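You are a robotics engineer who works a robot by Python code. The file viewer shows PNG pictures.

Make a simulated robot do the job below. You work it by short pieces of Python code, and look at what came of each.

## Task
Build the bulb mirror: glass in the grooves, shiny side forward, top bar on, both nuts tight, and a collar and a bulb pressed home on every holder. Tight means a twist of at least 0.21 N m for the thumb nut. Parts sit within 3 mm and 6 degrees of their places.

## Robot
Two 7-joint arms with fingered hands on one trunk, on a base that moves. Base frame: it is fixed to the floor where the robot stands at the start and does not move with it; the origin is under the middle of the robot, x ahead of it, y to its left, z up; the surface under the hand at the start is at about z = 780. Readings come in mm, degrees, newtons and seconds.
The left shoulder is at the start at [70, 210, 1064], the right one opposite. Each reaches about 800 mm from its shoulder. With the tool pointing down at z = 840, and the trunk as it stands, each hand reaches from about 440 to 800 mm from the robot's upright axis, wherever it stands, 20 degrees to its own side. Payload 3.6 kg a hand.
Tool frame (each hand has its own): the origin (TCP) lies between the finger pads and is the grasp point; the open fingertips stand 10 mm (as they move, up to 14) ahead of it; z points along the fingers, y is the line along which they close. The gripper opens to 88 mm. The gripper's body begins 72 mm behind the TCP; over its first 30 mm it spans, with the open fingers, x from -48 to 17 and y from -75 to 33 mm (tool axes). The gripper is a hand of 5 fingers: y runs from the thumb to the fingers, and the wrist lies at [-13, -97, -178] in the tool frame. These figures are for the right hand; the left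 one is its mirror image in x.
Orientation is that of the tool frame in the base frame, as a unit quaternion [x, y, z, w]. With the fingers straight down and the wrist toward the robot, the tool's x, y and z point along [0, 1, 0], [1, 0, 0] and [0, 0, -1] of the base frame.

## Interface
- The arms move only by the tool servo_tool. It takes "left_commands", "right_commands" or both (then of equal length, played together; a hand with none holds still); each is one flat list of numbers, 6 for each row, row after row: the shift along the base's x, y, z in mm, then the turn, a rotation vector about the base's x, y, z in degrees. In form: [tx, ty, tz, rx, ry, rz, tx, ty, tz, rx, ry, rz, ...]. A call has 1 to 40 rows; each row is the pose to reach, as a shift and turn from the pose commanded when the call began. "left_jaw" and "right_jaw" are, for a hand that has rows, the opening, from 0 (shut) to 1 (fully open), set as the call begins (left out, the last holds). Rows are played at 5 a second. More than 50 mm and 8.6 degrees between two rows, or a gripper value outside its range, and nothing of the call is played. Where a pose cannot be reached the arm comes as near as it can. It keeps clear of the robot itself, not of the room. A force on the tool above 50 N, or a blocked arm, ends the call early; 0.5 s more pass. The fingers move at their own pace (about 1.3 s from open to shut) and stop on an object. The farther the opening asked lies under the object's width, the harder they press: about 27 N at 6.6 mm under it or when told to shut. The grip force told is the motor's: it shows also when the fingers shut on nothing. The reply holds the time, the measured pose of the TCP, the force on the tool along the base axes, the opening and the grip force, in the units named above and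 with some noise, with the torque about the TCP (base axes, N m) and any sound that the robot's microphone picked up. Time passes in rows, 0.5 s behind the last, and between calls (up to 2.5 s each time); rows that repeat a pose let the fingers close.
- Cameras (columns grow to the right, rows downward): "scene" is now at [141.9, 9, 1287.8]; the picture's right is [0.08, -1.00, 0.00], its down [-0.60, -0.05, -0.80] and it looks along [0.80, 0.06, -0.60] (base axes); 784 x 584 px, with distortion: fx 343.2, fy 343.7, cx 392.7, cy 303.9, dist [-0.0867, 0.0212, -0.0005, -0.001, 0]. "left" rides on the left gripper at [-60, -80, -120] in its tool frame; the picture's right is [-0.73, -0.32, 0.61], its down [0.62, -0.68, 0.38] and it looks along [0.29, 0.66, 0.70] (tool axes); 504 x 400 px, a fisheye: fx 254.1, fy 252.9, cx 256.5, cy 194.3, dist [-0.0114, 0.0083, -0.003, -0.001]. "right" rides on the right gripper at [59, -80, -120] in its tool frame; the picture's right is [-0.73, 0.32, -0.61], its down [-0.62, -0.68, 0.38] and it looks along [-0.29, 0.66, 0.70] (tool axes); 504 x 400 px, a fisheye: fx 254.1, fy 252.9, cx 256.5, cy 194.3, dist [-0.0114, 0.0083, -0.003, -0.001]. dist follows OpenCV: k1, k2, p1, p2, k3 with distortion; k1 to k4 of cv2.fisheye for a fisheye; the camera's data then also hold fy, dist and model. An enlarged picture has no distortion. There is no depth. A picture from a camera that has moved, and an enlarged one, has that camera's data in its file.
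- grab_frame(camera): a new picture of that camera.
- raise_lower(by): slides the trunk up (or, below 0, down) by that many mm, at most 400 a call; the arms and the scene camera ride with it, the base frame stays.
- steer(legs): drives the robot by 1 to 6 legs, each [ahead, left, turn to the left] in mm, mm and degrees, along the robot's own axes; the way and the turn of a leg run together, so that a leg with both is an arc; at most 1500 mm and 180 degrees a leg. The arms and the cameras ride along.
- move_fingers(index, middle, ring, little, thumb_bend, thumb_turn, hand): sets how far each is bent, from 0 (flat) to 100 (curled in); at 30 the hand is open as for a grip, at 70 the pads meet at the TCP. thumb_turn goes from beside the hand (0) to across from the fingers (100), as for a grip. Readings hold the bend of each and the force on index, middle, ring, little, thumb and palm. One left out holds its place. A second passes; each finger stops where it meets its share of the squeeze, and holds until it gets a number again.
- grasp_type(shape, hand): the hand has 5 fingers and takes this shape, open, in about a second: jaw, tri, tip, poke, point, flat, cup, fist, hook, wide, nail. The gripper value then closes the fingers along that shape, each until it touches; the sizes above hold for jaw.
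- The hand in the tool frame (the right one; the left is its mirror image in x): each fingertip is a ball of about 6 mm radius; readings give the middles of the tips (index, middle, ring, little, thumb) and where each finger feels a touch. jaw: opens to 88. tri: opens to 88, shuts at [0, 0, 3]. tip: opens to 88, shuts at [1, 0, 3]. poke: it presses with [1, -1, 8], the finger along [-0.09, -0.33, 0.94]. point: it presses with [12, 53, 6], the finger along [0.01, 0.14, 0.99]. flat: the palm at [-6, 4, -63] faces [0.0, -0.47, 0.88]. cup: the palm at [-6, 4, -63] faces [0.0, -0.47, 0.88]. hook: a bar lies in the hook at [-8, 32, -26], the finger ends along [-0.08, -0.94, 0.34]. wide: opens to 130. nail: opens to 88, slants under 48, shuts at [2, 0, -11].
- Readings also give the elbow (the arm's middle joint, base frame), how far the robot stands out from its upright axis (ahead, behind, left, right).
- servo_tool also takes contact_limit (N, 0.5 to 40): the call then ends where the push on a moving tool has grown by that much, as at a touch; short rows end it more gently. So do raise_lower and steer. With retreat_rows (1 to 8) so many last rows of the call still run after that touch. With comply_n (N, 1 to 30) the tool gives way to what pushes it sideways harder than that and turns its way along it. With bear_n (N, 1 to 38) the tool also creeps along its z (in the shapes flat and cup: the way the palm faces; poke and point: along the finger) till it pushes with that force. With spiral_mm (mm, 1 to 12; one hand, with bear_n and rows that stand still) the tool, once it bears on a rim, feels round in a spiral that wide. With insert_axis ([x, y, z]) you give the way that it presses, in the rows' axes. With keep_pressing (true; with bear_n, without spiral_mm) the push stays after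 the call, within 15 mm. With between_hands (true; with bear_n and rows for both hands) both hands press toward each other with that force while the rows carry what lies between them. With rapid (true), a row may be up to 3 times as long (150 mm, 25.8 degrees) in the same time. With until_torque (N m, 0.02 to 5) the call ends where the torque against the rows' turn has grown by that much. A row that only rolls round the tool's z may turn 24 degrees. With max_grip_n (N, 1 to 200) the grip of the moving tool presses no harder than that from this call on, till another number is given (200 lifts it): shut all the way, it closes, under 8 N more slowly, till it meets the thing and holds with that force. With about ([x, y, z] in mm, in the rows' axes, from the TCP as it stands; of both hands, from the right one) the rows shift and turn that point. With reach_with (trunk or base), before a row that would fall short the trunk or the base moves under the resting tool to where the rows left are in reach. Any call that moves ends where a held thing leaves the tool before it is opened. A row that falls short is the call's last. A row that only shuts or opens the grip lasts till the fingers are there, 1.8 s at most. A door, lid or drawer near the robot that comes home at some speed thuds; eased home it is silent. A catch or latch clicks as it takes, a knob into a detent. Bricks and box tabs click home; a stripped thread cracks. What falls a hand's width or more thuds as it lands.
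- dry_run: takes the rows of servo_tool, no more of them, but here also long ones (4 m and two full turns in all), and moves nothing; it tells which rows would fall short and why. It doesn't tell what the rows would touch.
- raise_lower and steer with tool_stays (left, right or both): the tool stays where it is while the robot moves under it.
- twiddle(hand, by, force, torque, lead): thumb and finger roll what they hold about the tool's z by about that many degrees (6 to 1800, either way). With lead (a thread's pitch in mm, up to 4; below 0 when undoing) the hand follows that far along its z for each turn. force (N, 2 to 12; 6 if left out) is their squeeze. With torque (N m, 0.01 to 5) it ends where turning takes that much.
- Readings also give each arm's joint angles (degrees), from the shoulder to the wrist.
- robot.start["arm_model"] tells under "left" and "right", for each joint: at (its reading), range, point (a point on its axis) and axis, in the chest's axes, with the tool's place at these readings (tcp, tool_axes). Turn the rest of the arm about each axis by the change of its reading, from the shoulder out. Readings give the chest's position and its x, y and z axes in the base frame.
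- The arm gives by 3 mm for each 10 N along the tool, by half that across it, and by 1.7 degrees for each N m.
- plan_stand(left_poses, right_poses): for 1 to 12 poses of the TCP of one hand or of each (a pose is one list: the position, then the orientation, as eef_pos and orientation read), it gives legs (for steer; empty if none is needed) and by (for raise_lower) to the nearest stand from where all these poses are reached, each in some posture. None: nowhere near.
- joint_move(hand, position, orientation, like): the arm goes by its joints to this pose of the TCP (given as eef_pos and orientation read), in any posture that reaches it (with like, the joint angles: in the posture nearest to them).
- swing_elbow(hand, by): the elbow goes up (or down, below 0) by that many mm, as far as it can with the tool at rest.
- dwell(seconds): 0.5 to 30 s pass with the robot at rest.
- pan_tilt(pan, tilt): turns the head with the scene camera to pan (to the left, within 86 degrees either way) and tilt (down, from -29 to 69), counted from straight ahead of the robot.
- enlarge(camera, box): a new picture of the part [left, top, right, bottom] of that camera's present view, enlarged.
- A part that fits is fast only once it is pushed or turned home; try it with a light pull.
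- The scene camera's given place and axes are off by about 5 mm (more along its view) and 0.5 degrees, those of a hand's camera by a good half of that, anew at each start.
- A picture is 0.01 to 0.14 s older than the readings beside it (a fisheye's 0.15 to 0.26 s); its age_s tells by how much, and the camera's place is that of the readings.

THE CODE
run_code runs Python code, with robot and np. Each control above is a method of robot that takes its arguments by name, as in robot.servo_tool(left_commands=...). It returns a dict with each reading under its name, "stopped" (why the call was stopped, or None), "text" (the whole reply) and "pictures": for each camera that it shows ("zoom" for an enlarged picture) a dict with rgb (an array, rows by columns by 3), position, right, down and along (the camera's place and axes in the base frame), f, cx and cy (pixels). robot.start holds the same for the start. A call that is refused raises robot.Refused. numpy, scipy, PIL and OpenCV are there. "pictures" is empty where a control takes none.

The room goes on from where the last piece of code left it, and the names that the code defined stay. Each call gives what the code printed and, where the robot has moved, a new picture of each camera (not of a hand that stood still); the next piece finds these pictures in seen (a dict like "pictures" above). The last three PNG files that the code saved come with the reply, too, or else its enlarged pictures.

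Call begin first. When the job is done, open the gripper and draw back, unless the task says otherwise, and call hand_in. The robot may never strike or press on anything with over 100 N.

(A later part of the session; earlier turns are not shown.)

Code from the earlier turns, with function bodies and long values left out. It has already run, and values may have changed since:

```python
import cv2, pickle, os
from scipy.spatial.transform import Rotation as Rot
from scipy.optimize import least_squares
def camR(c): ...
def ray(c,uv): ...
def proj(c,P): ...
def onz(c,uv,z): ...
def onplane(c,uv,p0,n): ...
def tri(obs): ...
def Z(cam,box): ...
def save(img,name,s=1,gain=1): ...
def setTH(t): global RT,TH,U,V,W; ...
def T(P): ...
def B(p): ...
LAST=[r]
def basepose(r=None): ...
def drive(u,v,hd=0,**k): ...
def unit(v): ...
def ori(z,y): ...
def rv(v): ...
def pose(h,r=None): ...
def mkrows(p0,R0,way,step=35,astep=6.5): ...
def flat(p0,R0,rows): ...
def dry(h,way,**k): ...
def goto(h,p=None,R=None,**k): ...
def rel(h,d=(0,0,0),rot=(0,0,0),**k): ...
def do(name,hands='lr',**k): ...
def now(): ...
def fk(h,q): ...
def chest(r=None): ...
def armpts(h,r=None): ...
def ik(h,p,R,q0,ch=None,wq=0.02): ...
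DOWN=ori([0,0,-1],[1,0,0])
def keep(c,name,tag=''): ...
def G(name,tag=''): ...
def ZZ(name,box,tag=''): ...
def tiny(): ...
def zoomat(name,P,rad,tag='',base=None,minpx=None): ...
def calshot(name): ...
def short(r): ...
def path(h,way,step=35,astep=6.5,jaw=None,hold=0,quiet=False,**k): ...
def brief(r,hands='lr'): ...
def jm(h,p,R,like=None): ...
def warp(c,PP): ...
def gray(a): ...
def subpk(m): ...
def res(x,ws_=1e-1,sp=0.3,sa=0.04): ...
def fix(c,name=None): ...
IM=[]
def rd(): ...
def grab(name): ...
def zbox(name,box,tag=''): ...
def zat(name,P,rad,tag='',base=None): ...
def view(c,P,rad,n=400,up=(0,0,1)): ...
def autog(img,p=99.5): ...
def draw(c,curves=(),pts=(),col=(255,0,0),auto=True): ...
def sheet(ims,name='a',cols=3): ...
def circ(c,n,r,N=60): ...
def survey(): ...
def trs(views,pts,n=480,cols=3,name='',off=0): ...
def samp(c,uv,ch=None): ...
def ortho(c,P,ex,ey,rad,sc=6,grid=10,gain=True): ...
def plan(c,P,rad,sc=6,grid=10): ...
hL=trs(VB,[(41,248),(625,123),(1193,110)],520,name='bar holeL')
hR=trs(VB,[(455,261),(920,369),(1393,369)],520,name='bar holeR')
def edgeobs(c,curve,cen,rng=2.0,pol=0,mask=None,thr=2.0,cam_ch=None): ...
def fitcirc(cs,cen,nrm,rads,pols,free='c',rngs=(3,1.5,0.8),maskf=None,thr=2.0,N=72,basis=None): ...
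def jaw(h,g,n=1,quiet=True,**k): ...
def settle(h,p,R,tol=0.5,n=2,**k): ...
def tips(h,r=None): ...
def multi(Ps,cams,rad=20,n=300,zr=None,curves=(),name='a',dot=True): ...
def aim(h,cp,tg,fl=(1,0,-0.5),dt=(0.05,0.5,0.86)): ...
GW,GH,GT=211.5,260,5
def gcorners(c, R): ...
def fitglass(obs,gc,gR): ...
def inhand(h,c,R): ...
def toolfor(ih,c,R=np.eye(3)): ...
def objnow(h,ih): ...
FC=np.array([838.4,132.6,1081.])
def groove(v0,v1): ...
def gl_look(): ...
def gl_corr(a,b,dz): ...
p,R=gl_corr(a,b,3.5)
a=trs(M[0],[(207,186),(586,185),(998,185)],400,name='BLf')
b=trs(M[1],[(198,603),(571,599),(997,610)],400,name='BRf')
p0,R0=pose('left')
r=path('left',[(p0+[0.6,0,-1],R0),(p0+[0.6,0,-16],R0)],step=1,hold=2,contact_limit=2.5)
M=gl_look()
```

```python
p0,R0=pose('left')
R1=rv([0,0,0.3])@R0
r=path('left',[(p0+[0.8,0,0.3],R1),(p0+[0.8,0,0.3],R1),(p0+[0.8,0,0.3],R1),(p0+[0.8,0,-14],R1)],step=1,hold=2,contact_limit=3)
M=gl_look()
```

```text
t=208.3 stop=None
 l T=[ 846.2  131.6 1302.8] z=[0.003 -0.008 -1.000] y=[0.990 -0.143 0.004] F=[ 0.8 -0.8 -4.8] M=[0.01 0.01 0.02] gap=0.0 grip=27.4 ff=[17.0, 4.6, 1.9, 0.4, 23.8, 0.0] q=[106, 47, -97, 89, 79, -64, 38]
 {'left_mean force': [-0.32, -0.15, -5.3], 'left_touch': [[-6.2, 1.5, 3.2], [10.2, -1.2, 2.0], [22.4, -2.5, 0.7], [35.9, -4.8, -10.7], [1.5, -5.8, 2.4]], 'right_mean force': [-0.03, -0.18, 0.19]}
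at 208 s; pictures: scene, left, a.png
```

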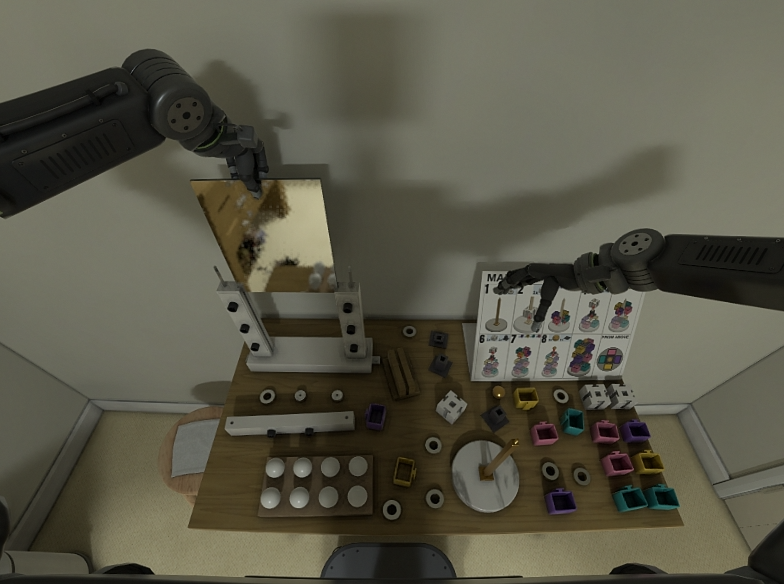

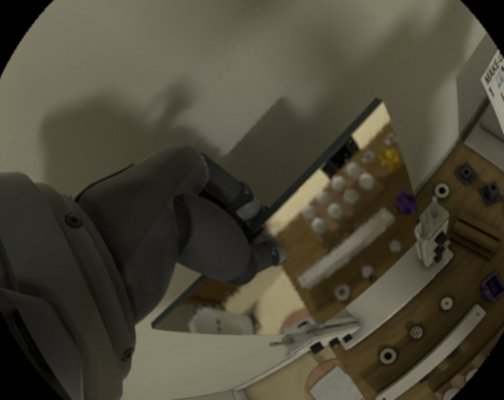

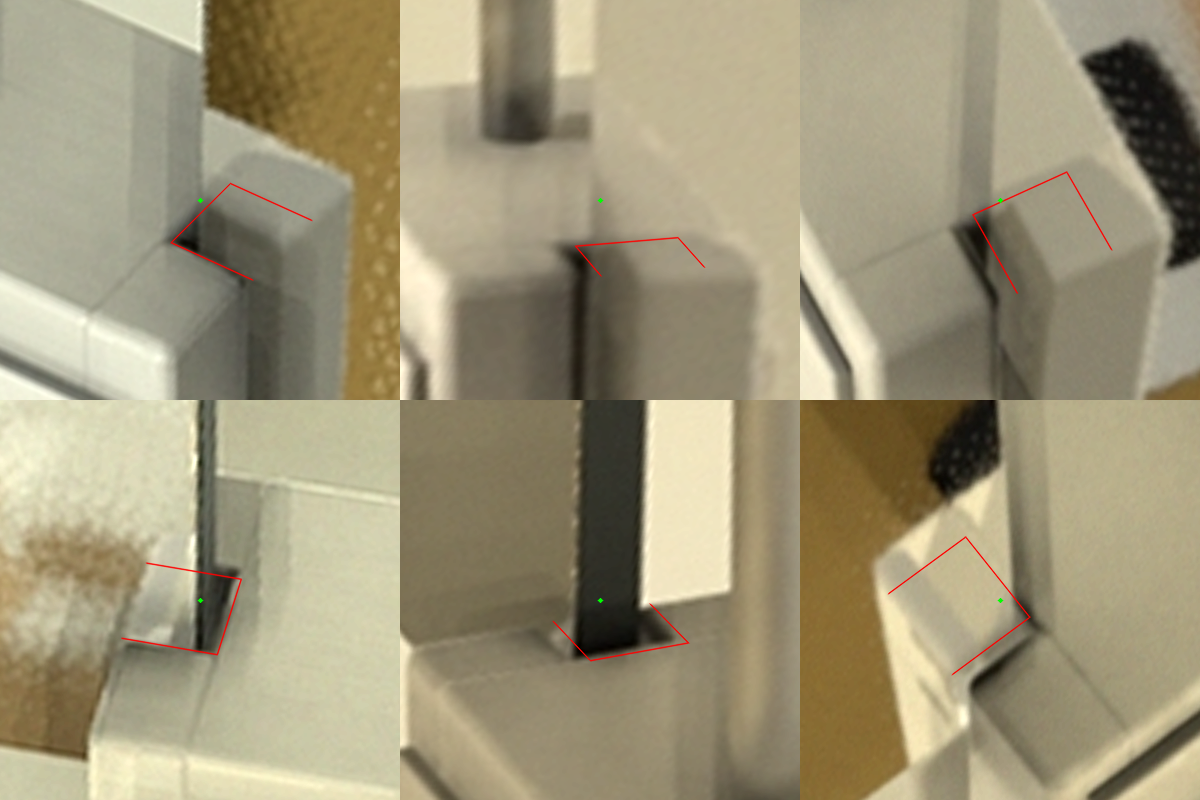

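```python
p0,R0=pose('left')
r=path('left',[((842.3,131.6,1260),R0),((842,131.6,1180),R0)],step=4,hold=2,contact_limit=4)
if not r['stopped']:
    r=path('left',[((842,131.6,1075),R0)],step=4,hold=2,contact_limit=4)
if not r['stopped']:
    r=path('left',[((842,131.6,1040),R0)],step=1.5,hold=2,contact_limit=4)
```

```text
t=215.7 stop=None
 l T=[ 840.8  130.  1179.2] z=[0.002 -0.011 -1.000] y=[0.990 -0.143 0.003] F=[-0.4 -0.3 -6. ] M=[ 0.02 -0.03  0.  ] gap=0.0 grip=27.2 ff=[16.7, 4.1, 1.7, 1.1, 23.5, 0.0] q=[93, 48, -101, 93, 65, -52, 47]
 {'left_mean force': [0.22, -0.03, -5.31], 'left_touch': [[-6.3, 0.7, 3.1], [9.4, -2.1, 3.1], [21.9, -3.1, -0.5], [35.2, -4.9, -10.6], [-0.4, -6.5, 2.0]], 'right_mean force': [0.22, -0.06, -0.18]}
t=218.7 stop=stopped in row 13 (left hand): the force on the tool changed by as much as was asked; the commanded pose now lies on the row's line, as far along as the tool got
 l T=[ 842.3  130.8 1140.5] z=[0.002 -0.011 -1.000] y=[0.990 -0.143 0.003] F=[-1.5  0.3 -5.7] M=[-0.03 -0.02  0.  ] gap=0.0 grip=26.4 ff=[15.1, 4.0, 1.4, 0.8, 24.2, 0.0] q=[89, 47, -103, 91, 61, -48, 49]
 {'left_touch': [[-4.5, -0.7, 3.3], [8.2, -0.8, 1.5], [22.3, -3.3, 0.0], [34.5, -5.4, -11.2], [0.5, -6.3, 1.5]], 'stopped in row 13 (left hand)': "the force on the tool changed by as much as was asked; the commanded pose now lies on the row's line, as far along as the tool got"}
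at 219 s; pictures: scene, left
```

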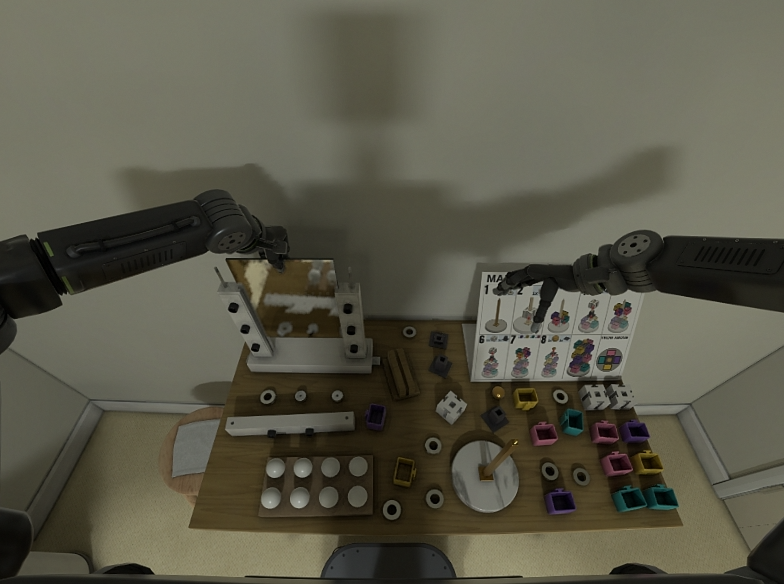

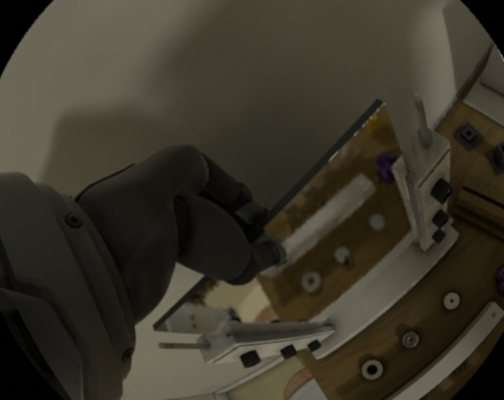

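```python
p0,R0=pose('left')
r=path('left',[((840.7,131,1138),R0),((840.7,131,1075),R0)],step=3,hold=2,contact_limit=5)
if not r['stopped']:
    r=path('left',[((840.7,131,1040),R0)],step=1.2,hold=2,contact_limit=5)
r=now();brief(r,'l')
```

```text
t=223.6 stop=None
 l T=[ 841.4  130.7 1074.3] z=[0.003 -0.008 -1.000] y=[0.990 -0.141 0.004] F=[-0.5 -0.2 -4.6] M=[ 0.01 -0.01  0.04] gap=0.0 grip=27.5 ff=[16.9, 4.4, 1.9, 0.0, 23.8, 0.1] q=[81, 45, -103, 86, 54, -42, 53]
 {'left_mean force': [-0.73, -0.47, -4.51], 'left_touch': [[-5.9, 1.2, 3.0], [8.3, -1.2, 3.1], [21.9, -3.5, -0.5], None, [0.1, -5.6, 2.2]], 'right_mean force': [-0.32, 0.2, -0.05]}
t=227.4 stop=stopped in row 16 (left hand): the force on the tool changed by as much as was asked; the commanded pose now lies on the row's line, as far along as the tool got
 l T=[ 840.1  131.3 1060.7] z=[0.003 -0.008 -1.000] y=[0.989 -0.150 0.004] F=[ 1.9 -0.9 -2.3] M=[-0.01 -0.04  0.04] gap=0.0 grip=26.2 ff=[16.8, 4.5, 3.3, 0.3, 23.6, 0.1] q=[79, 44, -104, 85, 52, -40, 54]
 {'left_touch': [[-6.5, 1.3, 2.7], [8.7, -1.0, 2.8], [23.4, -3.4, -0.3], None, [-0.3, -6.7, 1.6]], 'stopped in row 16 (left hand)': "the force on the tool changed by as much as was asked; the commanded pose now lies on the row's line, as far along as the tool got"}
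t=227.9 stop=None
 l T=[ 839.9  131.6 1060.8] z=[0.003 -0.008 -1.000] y=[0.989 -0.150 0.004] F=[ 1.3 -0.2 -3.2] M=[-0.01 -0.02  0.  ] gap=0.0 grip=27.1 ff=[16.6, 4.3, 3.2, 0.1, 23.8, 0.1] q=[79, 44, -104, 85, 52, -40, 53]
 {'left_mean force': [0.68, 0.09, -2.84], 'left_touch': [[-6.1, 1.0, 3.1], [9.2, -1.4, 2.6], [22.2, -4.5, -0.5], None, [-0.3, -6.3, 1.4]], 'right_mean force': [0.13, 0.25, -0.32]}
at 228 s; pictures: scene, left
```

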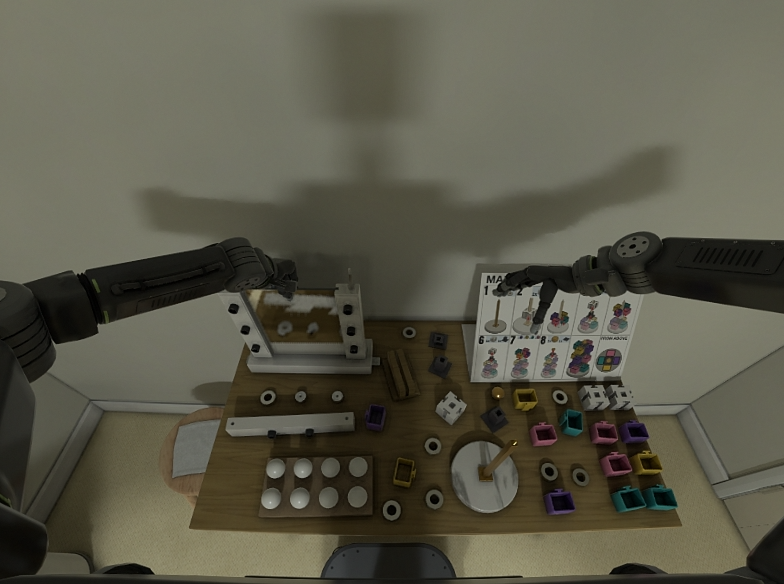

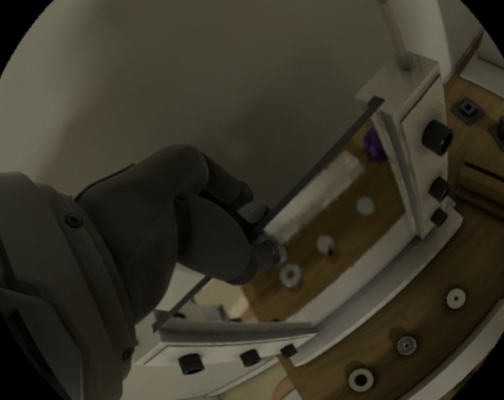

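```python
p0,R0=pose('left')
r=path('left',[(p0+[0.5,0,-6],R0)],step=0.6,hold=2,contact_limit=7)
r=now();brief(r,'l')
```

```text
t=230.1 stop=stopped in row 8 (left hand): the force on the tool changed by as much as was asked; the commanded pose now lies on the row's line, as far along as the tool got
 l T=[ 841.3  129.8 1059.8] z=[0.003 -0.008 -1.000] y=[0.989 -0.150 0.004] F=[ 0.4  1.6 -1.2] M=[ 0.01 -0.04  0.02] gap=0.0 grip=27.5 ff=[15.8, 4.2, 5.2, 0.0, 25.2, 0.0] q=[79, 44, -104, 84, 53, -40, 53]
 {'left_touch': [[-5.9, 1.4, 3.0], [9.6, -2.3, 2.1], [22.8, -4.0, 1.7], None, [-0.4, -5.7, 1.9]], 'stopped in row 8 (left hand)': "the force on the tool changed by as much as was asked; the commanded pose now lies on the row's line, as far along as the tool got"}
t=230.6 stop=None
 l T=[ 841.   129.8 1059.8] z=[0.004 -0.007 -1.000] y=[0.989 -0.150 0.005] F=[ 0.   0.7 -2.3] M=[-0.02 -0.03 -0.03] gap=0.0 grip=26.8 ff=[15.8, 4.1, 5.2, 0.0, 25.1, 0.0] q=[79, 44, -104, 84, 53, -40, 53]
 {'left_mean force': [-0.02, 0.72, -2.2], 'left_touch': [[-5.4, 1.0, 3.4], [9.2, -1.9, 2.5], [22.8, -4.0, 1.1], None, [-0.3, -6.3, 2.1]], 'right_mean force': [0.19, -0.04, 0.07]}
at 231 s; pictures: scene
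```

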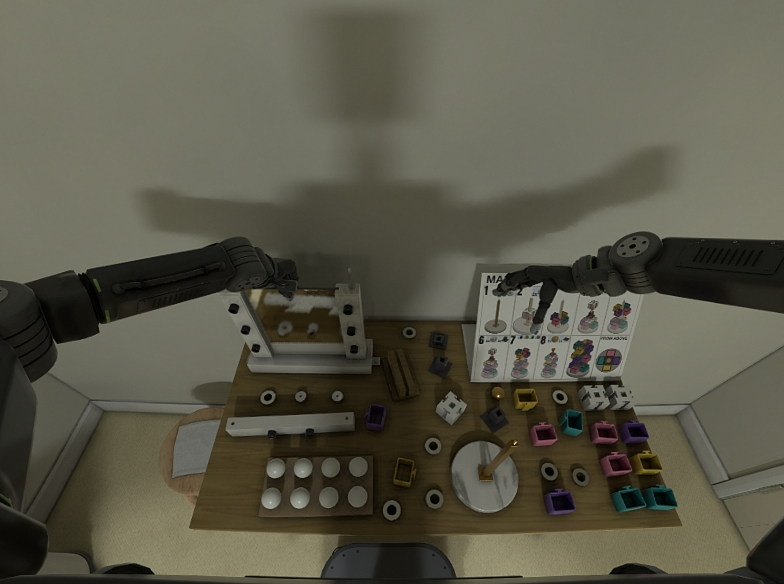

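```python
jaw('left',0.45,3,quiet=False)
p0,R0=pose('left')
r=path('left',[(p0+[0,0,60],R0),((760,200,1220),DOWN)],step=12)
M=multi([FC+[-2.5,GW/2,0],FC+[-2.5,-GW/2,0],(836,132,822)],['scene','right','left'],rad=25,n=330,curves=[])
```

```text
t=232.6 stop=None
 l T=[ 840.7  131.1 1058.7] z=[0.001 -0.006 -1.000] y=[0.989 -0.150 0.002] F=[-0.1  0.4 -0.3] M=[ 0.03  0.03 -0.02] gap=39.4 grip=0.0 ff=[0.0, 0.0, 0.0, 0.0, 0.0, 0.0] q=[79, 44, -103, 84, 53, -40, 53]
 {'left_mean force': [0.37, 0.13, 0.08], 'right_mean force': [0.04, 0.01, 0.07]}
t=236.9 stop=None
 l T=[ 761.7  199.5 1221. ] z=[0.005 -0.006 -1.000] y=[1.000 0.003 0.005] F=[ 0.1  0.4 -0.1] M=[-0.01  0.    0.01] gap=39.4 grip=0.0 ff=[0.0, 0.0, 0.1, 0.1, 0.0, 0.1] q=[99, 67, -101, 113, 63, -61, 54]
at 237 s; pictures: scene, left, a.png
```

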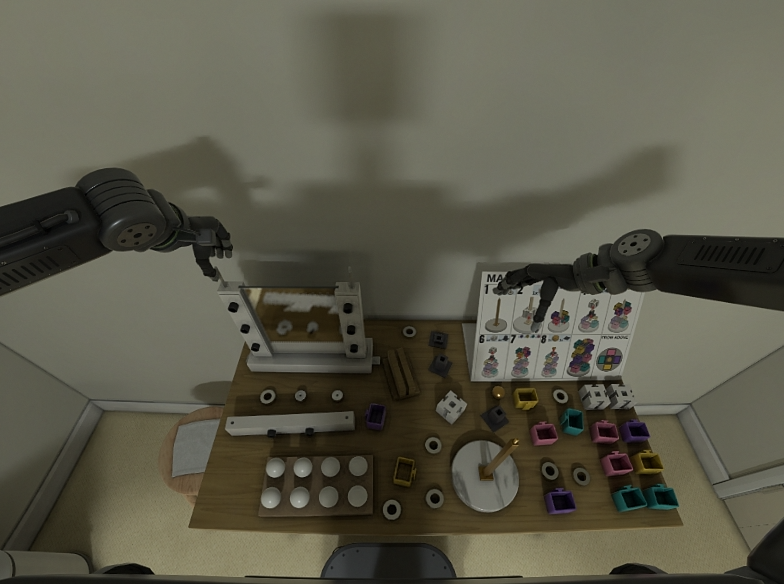

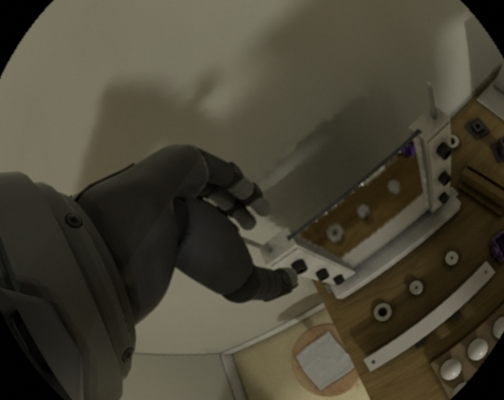

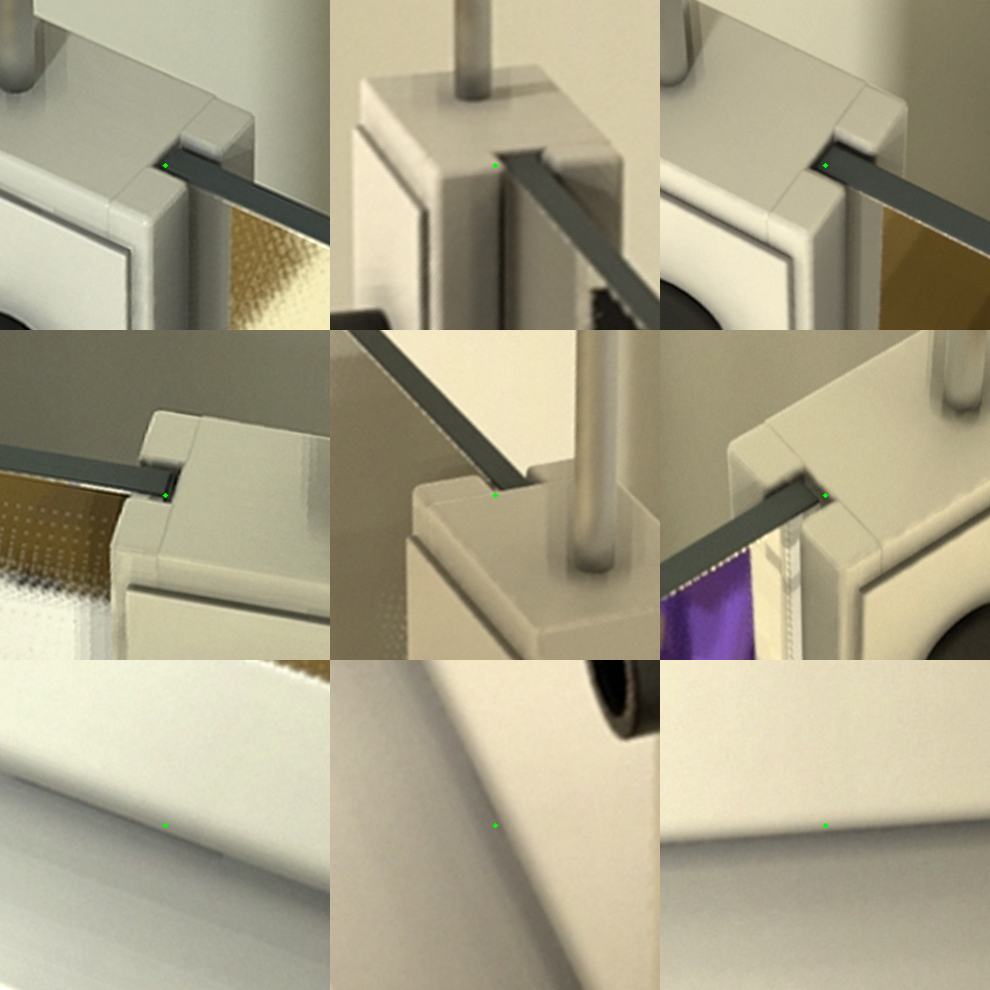

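```python
cs=[c for c in IM if c['tag']=='bar']
hL,_,rr,e=fitcirc(cs,hL,(0,0,1),[4],[1],'r',rngs=(2,1,.7)); print(hL,rr,e)
hR,_,rr,e=fitcirc(cs,hR,(0,0,1),[4],[1],'r',rngs=(2,1,.7)); print(hR,rr,e)
bd=unit((hL-hR)*[1,1,0]); bn=np.array([bd[1],-bd[0],0]); bC=(hL+hR)/2; print(bC,bn,np.linalg.norm(hL-hR))
LAST[0]=robot.grasp_type(shape='tri',hand='left')
RB=ori([0,0,-1],bn)
print(dry('left',[((680,152,1100),RB),(bC+[0,0,50],RB),(bC+[0,0,-12],RB),((700,132,1190),DOWN),((838,132,1190),DOWN),((838,132,1110),DOWN)],step=48).split('\n')[0])
r=path('left',[((680,152,1120),RB),(bC+[0,0,50],RB)],jaw=0.6,step=25,hold=2)
BARL,BARD,BARH=300,30,44
def barcurves(c,R): # c: middle of the top face
    o=[]
    P=lambda a,b,d: c+R@np.array([a*BARD/2,b*BARL/2,-d*BARH])
    o.append([P(-1,-1,0),P(-1,1,0),P(1,1,0),P(1,-1,0),P(-1,-1,0)]); o.append([P(-1,-1,0),P(-1,-1,1),P(-1,1,1),P(-1,1,0)]); o.append([P(-1,-1,1),P(1,-1,1),P(1,-1,0)])
    for s in (1,-1): o.append(circ(c+R@[0,135*s,0],R[:,2],4,20))
    return o
bR=np.array([bn,bd,W]).T
M=multi([hL,hR,bC],['scene','right','left'],rad=45,n=330,curves=barcurves(bC,bR),dot=False)
```

```text
[639.11 287.26 825.31] [3.99] (0.07, 219, 219)
[657.59  17.76 825.77] [3.98] (0.06, 211, 219)
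[648.35 152.51 825.54] [1.   0.07 0.  ] 270.1251918065042
every row is in reach
t=242.3 stop=None
 l T=[647.8 154.1 875.4] z=[-0.002 0.003 -1.000] y=[0.998 0.069 -0.002] F=[ 0.1 -0.1  0.7] M=[-0.01  0.01  0.01] gap=53.8 grip=0.2 ff=[0.0, 0.0, 0.1, 0.0, 0.1, 0.1] q=[54, 50, -114, 99, -1, -50, 109]
 {'left_mean force': [0.43, 0.24, -0.54], 'right_mean force': [0.14, 0.21, -0.04]}
at 242 s; pictures: scene, left, a.png
```

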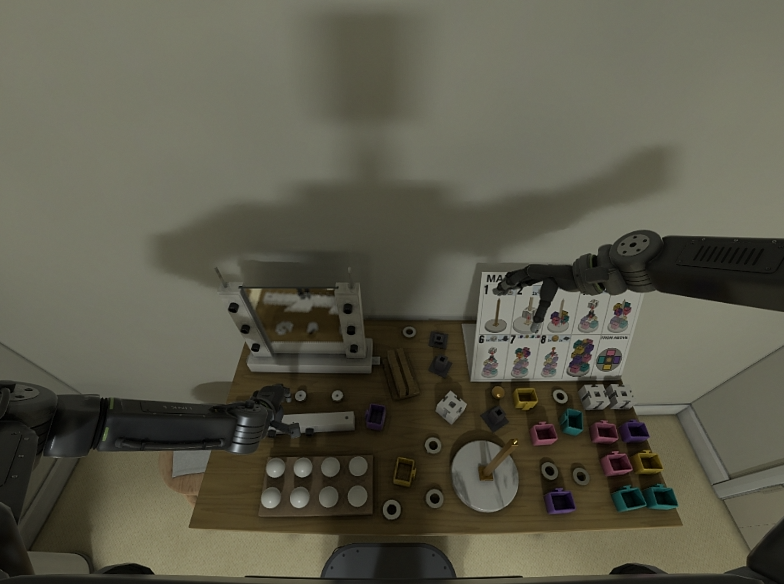

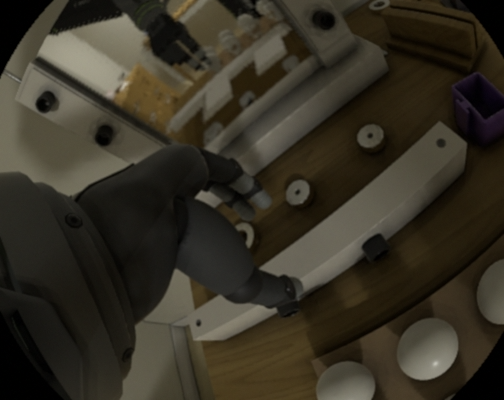

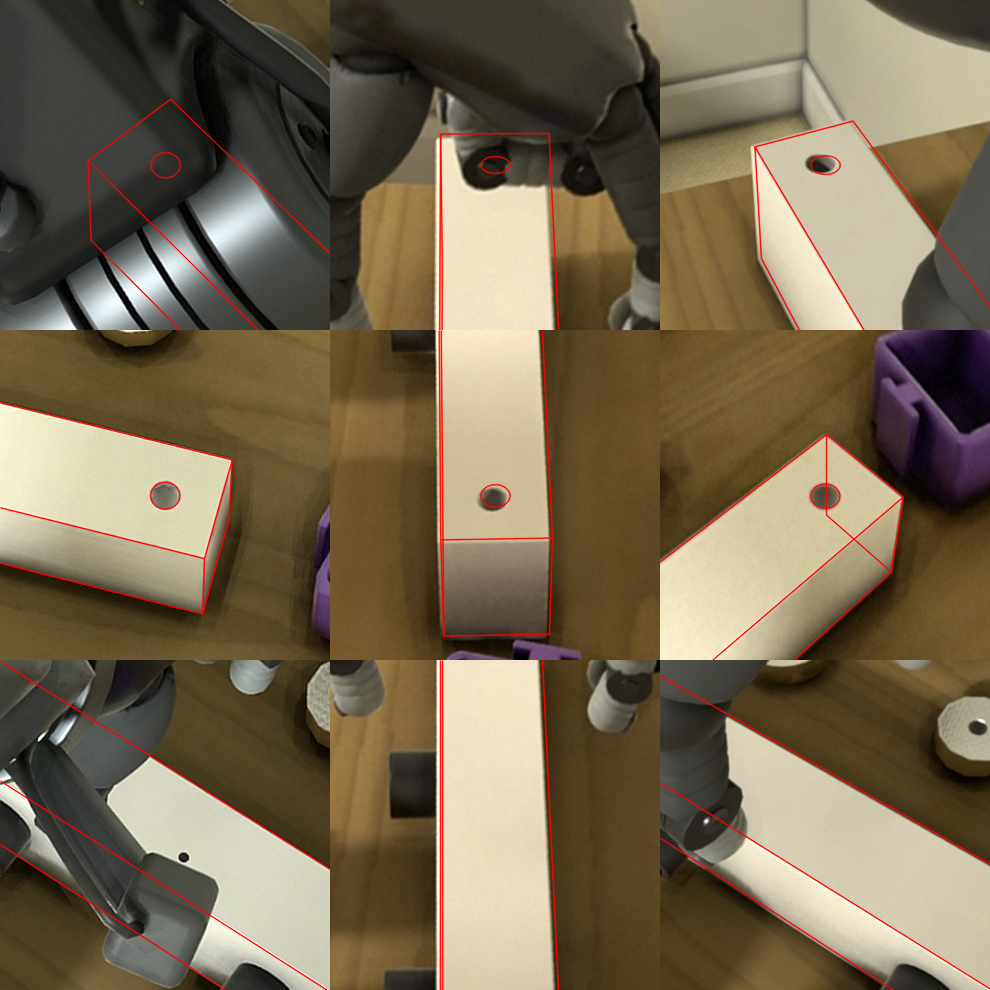

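```python
pB=bC+[0,0,-11]
r=goto('left',pB,RB,step=5,contact_limit=5,hold=2)
pp,_=pose('left')
if np.linalg.norm(pp-pB)>0.8: r=goto('left',pB,RB,step=1,hold=2)
r=jaw('left',0.0,5,quiet=False,max_grip_n=22); print(r['left_fingertips'])
r=rel('left',(0,0,25),step=3,hold=3)
IB=(RB.T@(bC-pB),RB.T@bR)
c_,R_=objnow('left',IB)
LAST[0]=robot.dwell(seconds=1.5)
M=multi([c_+R_@[0,135,0],c_+R_@[0,-135,0]],['scene','right','left'],rad=45,n=330,curves=barcurves(c_,R_),dot=False)
```

```text
t=245.4 stop=None
 l T=[647.5 152.1 814.3] z=[-0.002 0.003 -1.000] y=[0.998 0.069 -0.002] F=[0.5 1.  0. ] M=[-0.03 -0.01  0.01] gap=53.8 grip=0.0 ff=[0.1, 0.0, 0.0, 0.0, 0.1, 0.1] q=[47, 42, -113, 85, -6, -44, 114]
 {'left_mean force': [0.19, 0.59, -0.1], 'right_mean force': [-0.04, -0.18, 0.32]}
t=246.6 stop=None
 l T=[648.4 152.6 814.5] z=[0.007 -0.002 -1.000] y=[0.998 0.069 0.007] F=[-1.   1.7 -0.1] M=[-0.05  0.03  0.  ] gap=53.8 grip=0.0 ff=[0.0, 0.1, 0.1, 0.1, 0.1, 0.1] q=[47, 42, -112, 85, -7, -44, 115]
 {'left_mean force': [0.53, 0.24, -0.16], 'right_mean force': [0.17, 0.14, -0.05]}
t=249.1 stop=None
 l T=[648.5 152.2 814.4] z=[0.004 -0.002 -1.000] y=[0.998 0.067 0.004] F=[-0.3 -0.7 -0.5] M=[ 0.03 -0.03  0.02] gap=19.5 grip=22.3 ff=[12.0, 10.5, 0.1, 0.0, 22.2, 0.1] q=[47, 42, -112, 85, -7, -44, 115]
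 {'left_mean force': [0.22, -0.02, 0.09], 'left_touch': [[-7.7, 13.4, 3.8], [8.0, 12.9, 3.0], None, None, [-0.4, -17.3, 3.0]], 'right_mean force': [-0.01, -0.08, 0.02]}
[[-7.2, 15.9, 3.6], [7.4, 15.9, 2.5], [21.3, -6.0, -52.9], [31.1, -4.6, -58.2], [0.6, -20.7, 3.1]]
t=251.6 stop=None
 l T=[649.  153.  839.8] z=[0.004 -0.002 -1.000] y=[0.998 0.069 0.004] F=[ 0.3 -0.2 -2.5] M=[-0.01 -0.04  0.02] gap=19.4 grip=22.3 ff=[12.0, 10.3, 0.0, 0.0, 22.2, 0.1] q=[50, 46, -112, 91, -5, -46, 112]
 {'left_mean force': [0.16, -0.03, -2.11], 'left_touch': [[-6.3, 13.7, 4.2], [7.7, 13.5, 3.0], None, None, [0.6, -16.7, 3.4]], 'right_mean force': [0.13, 0.19, 0.28]}
at 253 s; pictures: scene, left, a.png
```

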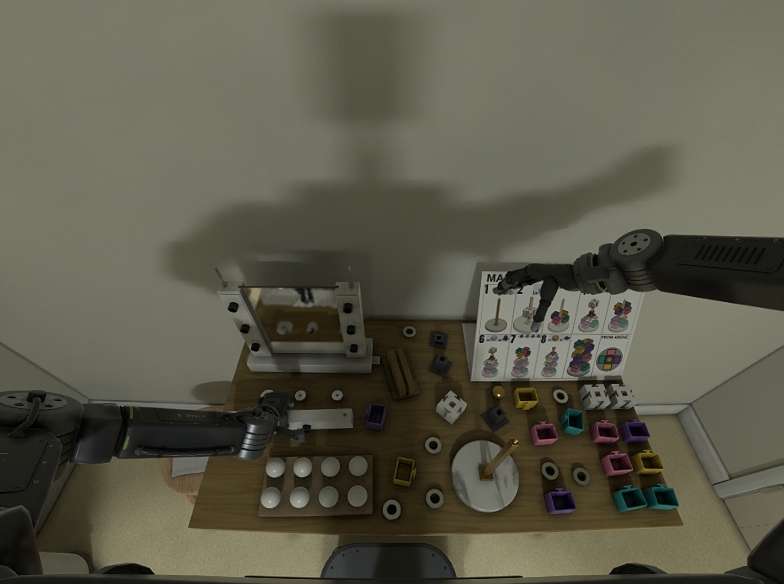

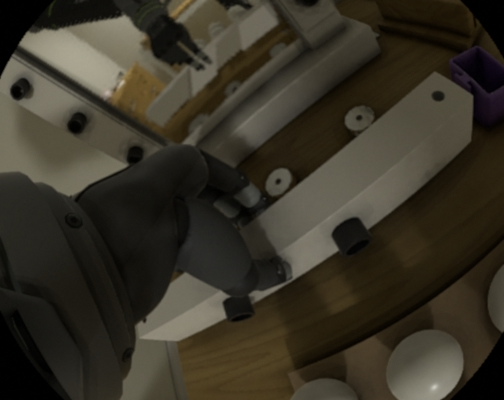

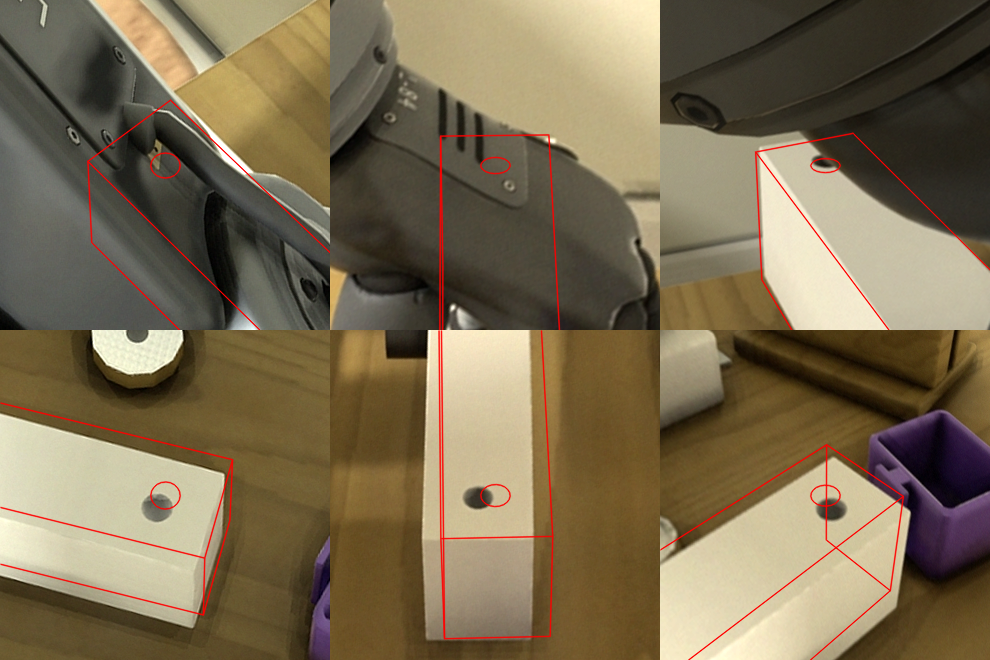

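```python
IB=(IB[0]+[0,-2,0],rv([0,0,1.2])@IB[1])
p,R=toolfor(IB,FC+[0,0,60+15+44]); p0,R0=pose('left')
r=path('left',[((670,150,1000),R0),((720,132,p[2]+10),R),(p,R)],step=14,astep=2,hold=3)
LAST[0]=robot.dwell(seconds=1.5)
c_,R_=objnow('left',IB); print(c_)
M=multi([c_+R_@[0,135,-35],c_+R_@[0,-135,-35]],['scene','right','left'],rad=50,n=440,curves=barcurves(c_,R_),dot=False)
```

```text
t=261.5 stop=None
 l T=[ 841.2  131.  1189. ] z=[0.001 -0.002 -1.000] y=[1.000 0.019 0.001] F=[-0.2 -1.8 -2.3] M=[ 0.01 -0.01 -0.01] gap=19.2 grip=22.5 ff=[10.9, 11.7, 0.0, 0.0, 22.7, 0.0] q=[94, 46, -101, 94, 61, -58, 59]
 {'left_mean force': [0.4, 0.3, -2.45], 'left_touch': [[-6.8, 13.0, 3.3], [8.4, 12.9, 2.2], None, None, [1.8, -17.4, 2.1]], 'right_mean force': [0.28, 0.1, -0.02]}
[ 838.95  130.95 1200.5 ]
at 263 s; pictures: scene, left, a.png
```

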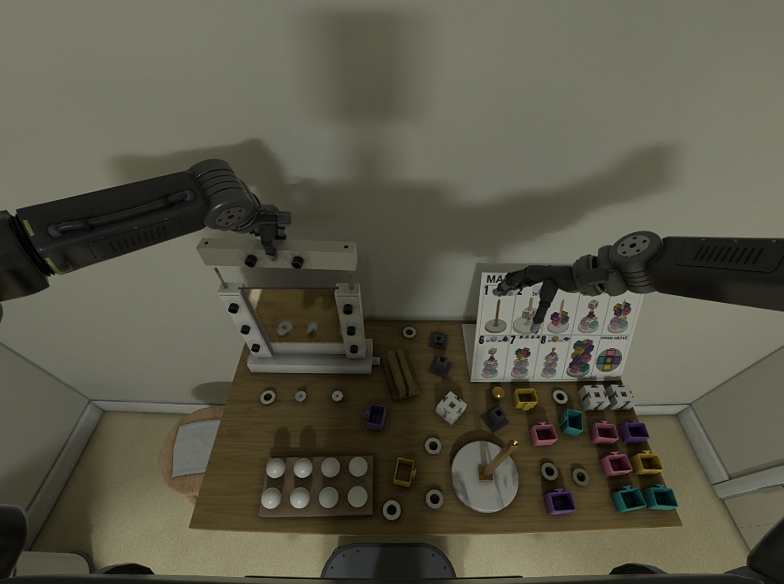

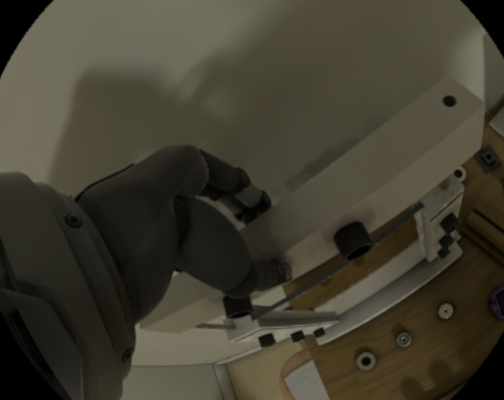

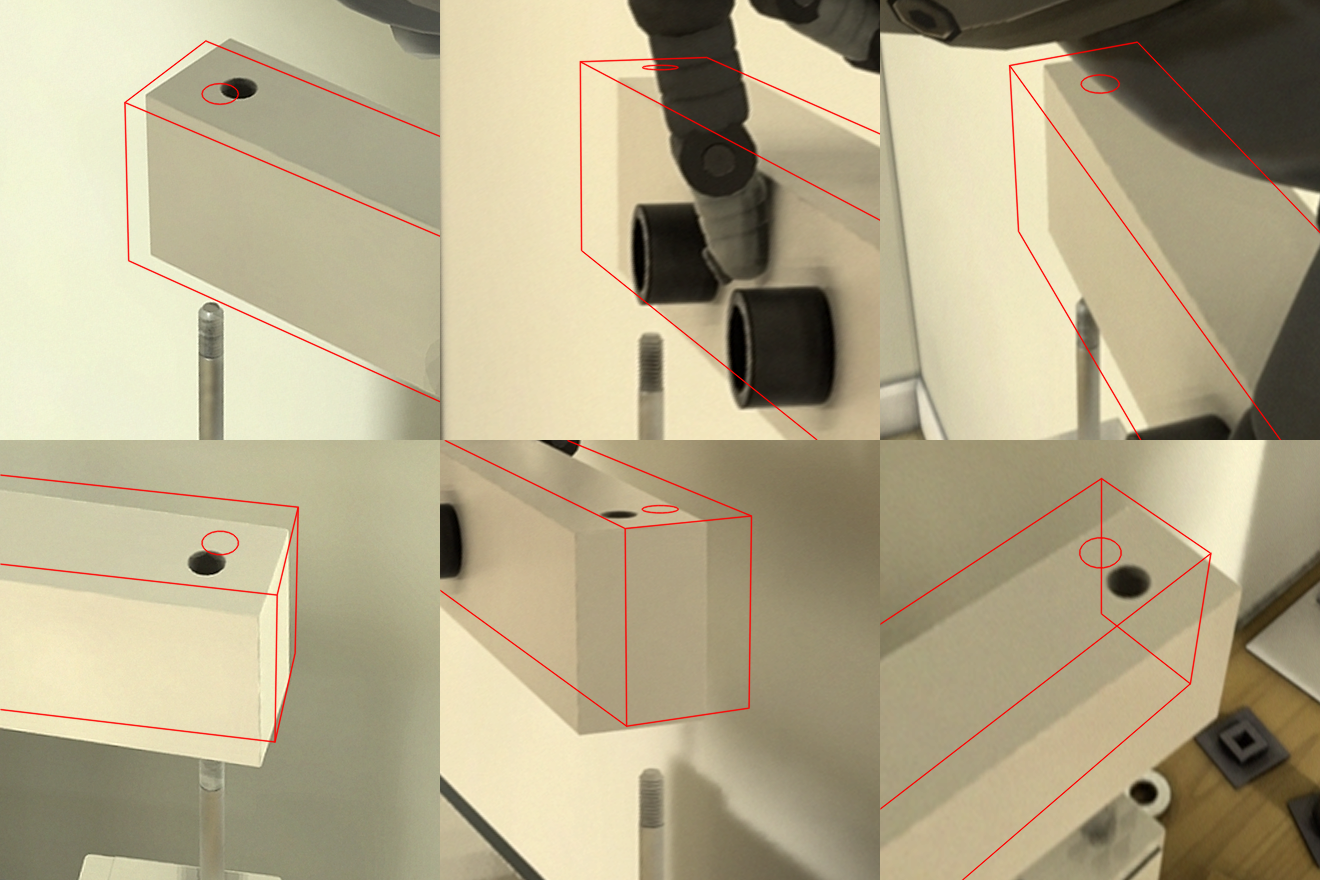

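```python
def fitpts(obs,c,R,name='obj'):
    def f(x):
        Rn=rv(x[3:6])@R; o=[]
        for loc,v,uv in obs:
            n=v['rgb'].shape[0]; d=ray(v,(uv[0]%n,uv[1]%n)); o+=list(np.cross(c+x[:3]+Rn@np.array(loc,float)-v['position'],d))
        return np.array(o)
    s=least_squares(f,np.zeros(6)); print(name,c+s.x[:3],'rot',np.degrees(Rot.from_matrix(rv(s.x[3:])@R).as_rotvec()),'res',np.linalg.norm(s.fun.reshape(-1,3),axis=1))
    return c+s.x[:3],rv(s.x[3:])@R
LFT,LFB,HL_=(-15,150,0),(-15,150,-44),(0,135,0); RFT,RFB,RBT,HR_=(-15,-150,0),(-15,-150,-44),(15,-150,0),(0,-135,0)
c_,R_=fitpts([(LFT,M[0][0],(146,96)),(LFT,M[0][1],(618,78)),(LFT,M[0][2],(1044,67)),(LFB,M[0][0],(151,254)),(LFB,M[0][2],(1050,229)),(HL_,M[0][0],(238.5,88.5)),
 (HR_,M[1][0],(206.5,563)),(HR_,M[1][1],(618,514.5)),(HR_,M[1][2],(1128.5,582)),(RFB,M[1][0],(261,767)),(RFB,M[1][1],(579,734)),(RFB,M[1][2],(1216,719)),(RFT,M[1][0],(259,614)),(RFT,M[1][1],(576,533)),(RBT,M[1][0],(290,527)),(RBT,M[1][1],(707,520))],c_,R_)
IB=inhand('left',c_,R_); print(IB)
p,R=toolfor(IB,FC+[0,0,60+5+44])
r=path('left',[(p,R)],step=2,astep=0.5,hold=3)
LAST[0]=robot.dwell(seconds=2)
c_,R_=objnow('left',IB); print(c_)
M=multi([c_+R_@[0,135,-30],c_+R_@[0,-135,-30]],['scene','right','left'],rad=45,n=440,curves=barcurves(c_,R_),dot=False)
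```

```text
obj [ 838.72  132.17 1198.6 ] rot [-0.84  0.29 -3.73] res [0.74 0.64 0.87 0.9  0.99 0.11 1.   0.97 0.42 0.87 1.27 1.4  1.72 0.93 1.58 0.69]
(array([ 1.23, -2.21, -9.1 ]), array([[-0.08,  1.  ,  0.01],
       [ 1.  ,  0.08,  0.01],
       [ 0.01,  0.01, -1.  ]]))
t=265.3 stop=None
 l T=[ 839.9  131.9 1180.1] z=[0.004 0.011 -1.000] y=[0.997 0.082 0.005] F=[-0.4 -0.1 -2.5] M=[-0.02  0.03 -0.01] gap=18.5 grip=22.3 ff=[10.8, 10.7, 0.1, 0.0, 21.6, 0.1] q=[93, 46, -102, 94, 57, -60, 64]
 {'left_mean force': [0.15, -0.18, -2.18], 'left_touch': [[-6.9, 13.0, 3.6], [4.8, 12.5, 3.4], None, None, [-2.6, -16.7, 2.7]], 'right_mean force': [-0.15, -0.15, 0.05]}
[ 837.67  132.85 1189.2 ]
at 267 s; pictures: scene, left, a.png
```

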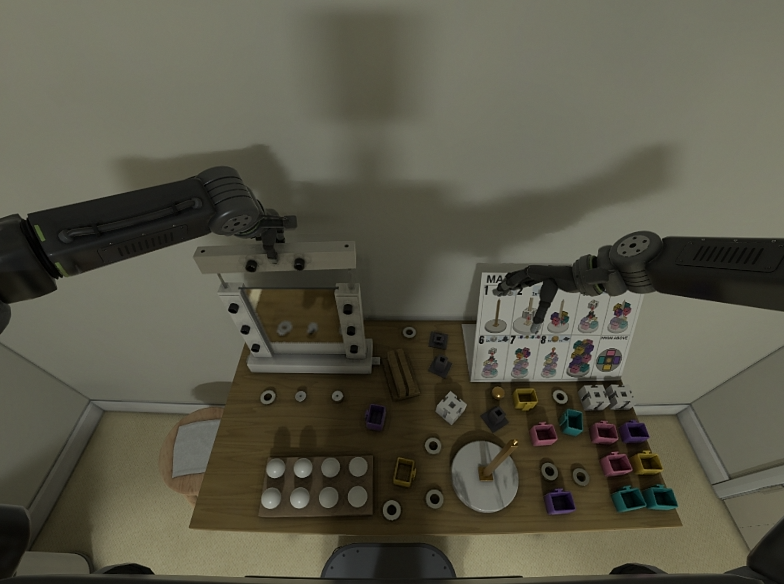

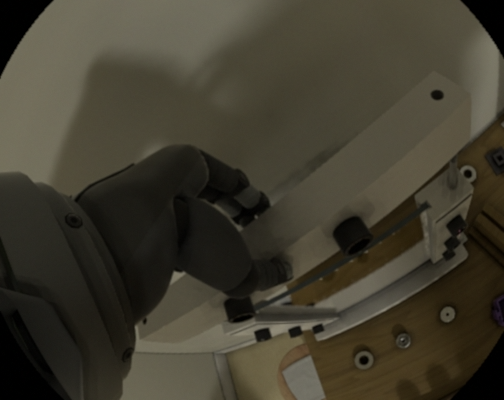

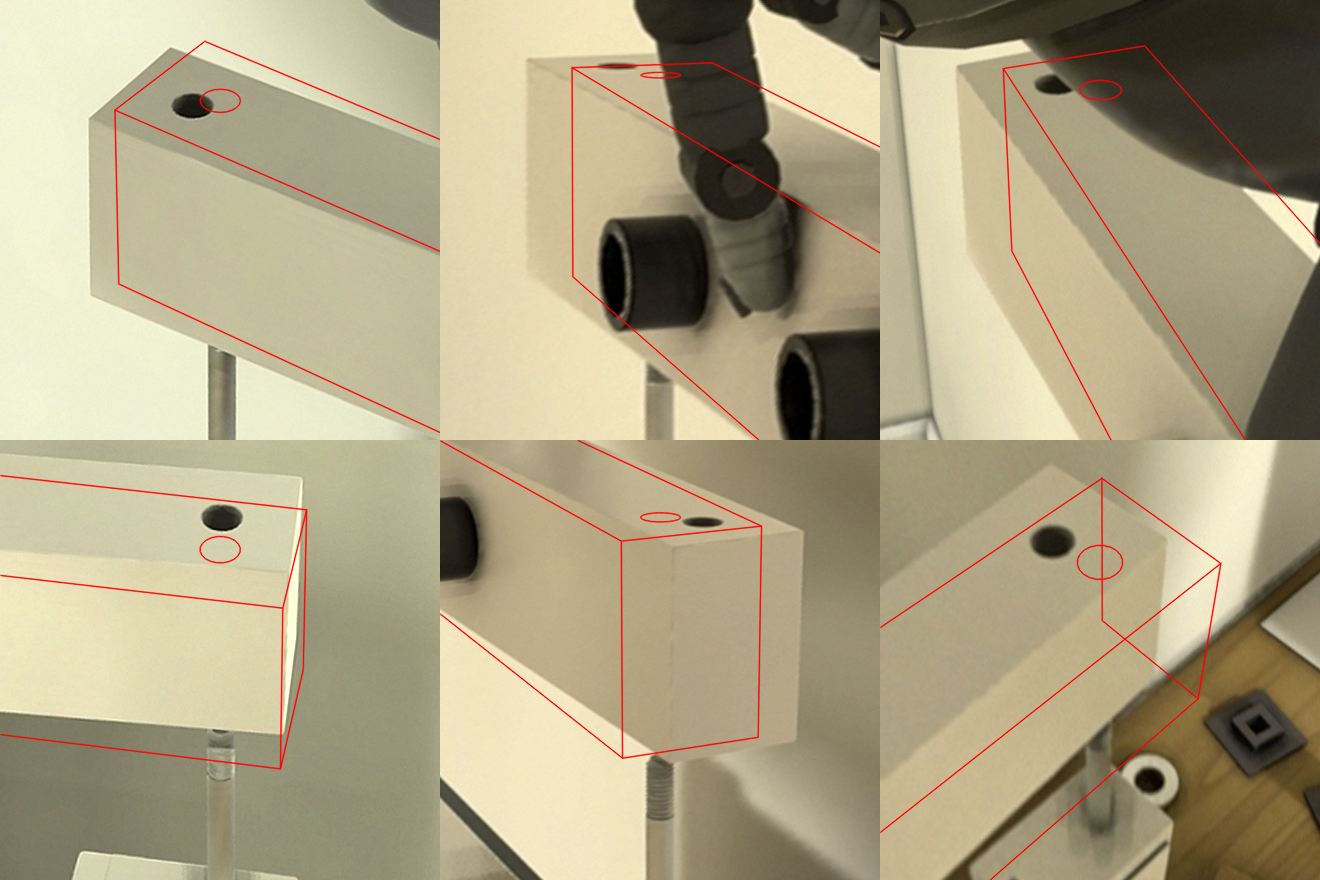

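```python
def darkspot(v,uv,r=25):
    g=cv2.GaussianBlur(gray(v['rgb']),(0,0),1); x,y=int(uv[0]),int(uv[1]); s=g[max(0,y-r):y+r,max(0,x-r):x+r]
    th=(np.median(s)+s.min())/2; yy,xx=np.nonzero(s<th); return np.array([xx.mean()+max(0,x-r),yy.mean()+max(0,y-r)])
for i in range(10):
    r=robot.dwell(seconds=0.7); LAST[0]=r; c=zbox('left',[400,60,484,144])
    print(darkspot(c,(252,252),200),r['left_touch'],r['left_finger_gap'],r['left_finger forces'])
save(c,'a',0.6,1.6)
```

```text
[331.11 385.38] [[-6.8, 12.6, 4.2], [7.3, 13.9, 2.1], None, None, [0.1, -17.5, 3.0]] 19.0 [10.5, 11.7, 0.1, 0.0, 22.1, 0.0]
[330.29 384.7 ] [[-6.3, 12.8, 4.1], [7.2, 12.4, 2.9], None, None, [1.2, -16.7, 3.9]] 19.0 [10.6, 11.7, 0.0, 0.0, 22.2, 0.1]
[330.8  388.14] [[-6.9, 12.4, 4.3], [7.7, 13.3, 2.5], None, None, [0.0, -16.9, 3.5]] 19.3 [11.0, 11.2, 0.0, 0.0, 22.2, 0.1]
[330.87 388.24] [[-7.0, 12.4, 3.8], [8.2, 12.4, 3.1], None, None, [-0.3, -17.3, 2.8]] 19.3 [11.0, 11.1, 0.0, 0.0, 22.2, 0.0]
[330.22 387.98] [[-7.1, 12.8, 4.2], [7.4, 13.2, 3.1], None, None, [-0.7, -17.0, 3.2]] 19.3 [10.9, 11.2, 0.0, 0.1, 22.2, 0.0]
[330.84 388.18] [[-5.7, 13.0, 4.6], [8.5, 13.4, 3.1], None, None, [0.6, -16.2, 3.1]] 19.3 [10.7, 11.5, 0.0, 0.0, 22.2, 0.1]
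[330.38 386.57] [[-5.6, 13.1, 4.1], [8.3, 13.1, 3.3], None, None, [0.6, -17.6, 3.4]] 19.3 [10.8, 11.5, 0.0, 0.0, 22.3, 0.1]
[330.98 386.89] [[-6.4, 13.3, 3.9], [8.0, 13.4, 2.9], None, None, [1.1, -17.2, 3.2]] 19.3 [10.7, 11.4, 0.0, 0.0, 22.1, 0.0]
[331.06 387.15] [[-5.6, 13.7, 4.0], [8.2, 13.3, 2.7], None, None, [1.1, -17.1, 3.1]] 19.3 [10.7, 11.5, 0.1, 0.0, 22.3, 0.0]
[330.85 386.8 ] [[-5.2, 13.6, 4.2], [7.7, 13.2, 3.1], None, None, [0.9, -18.0, 3.0]] 19.3 [10.7, 11.4, 0.0, 0.0, 22.3, 0.0]
at 274 s; pictures: scene, a.png
```

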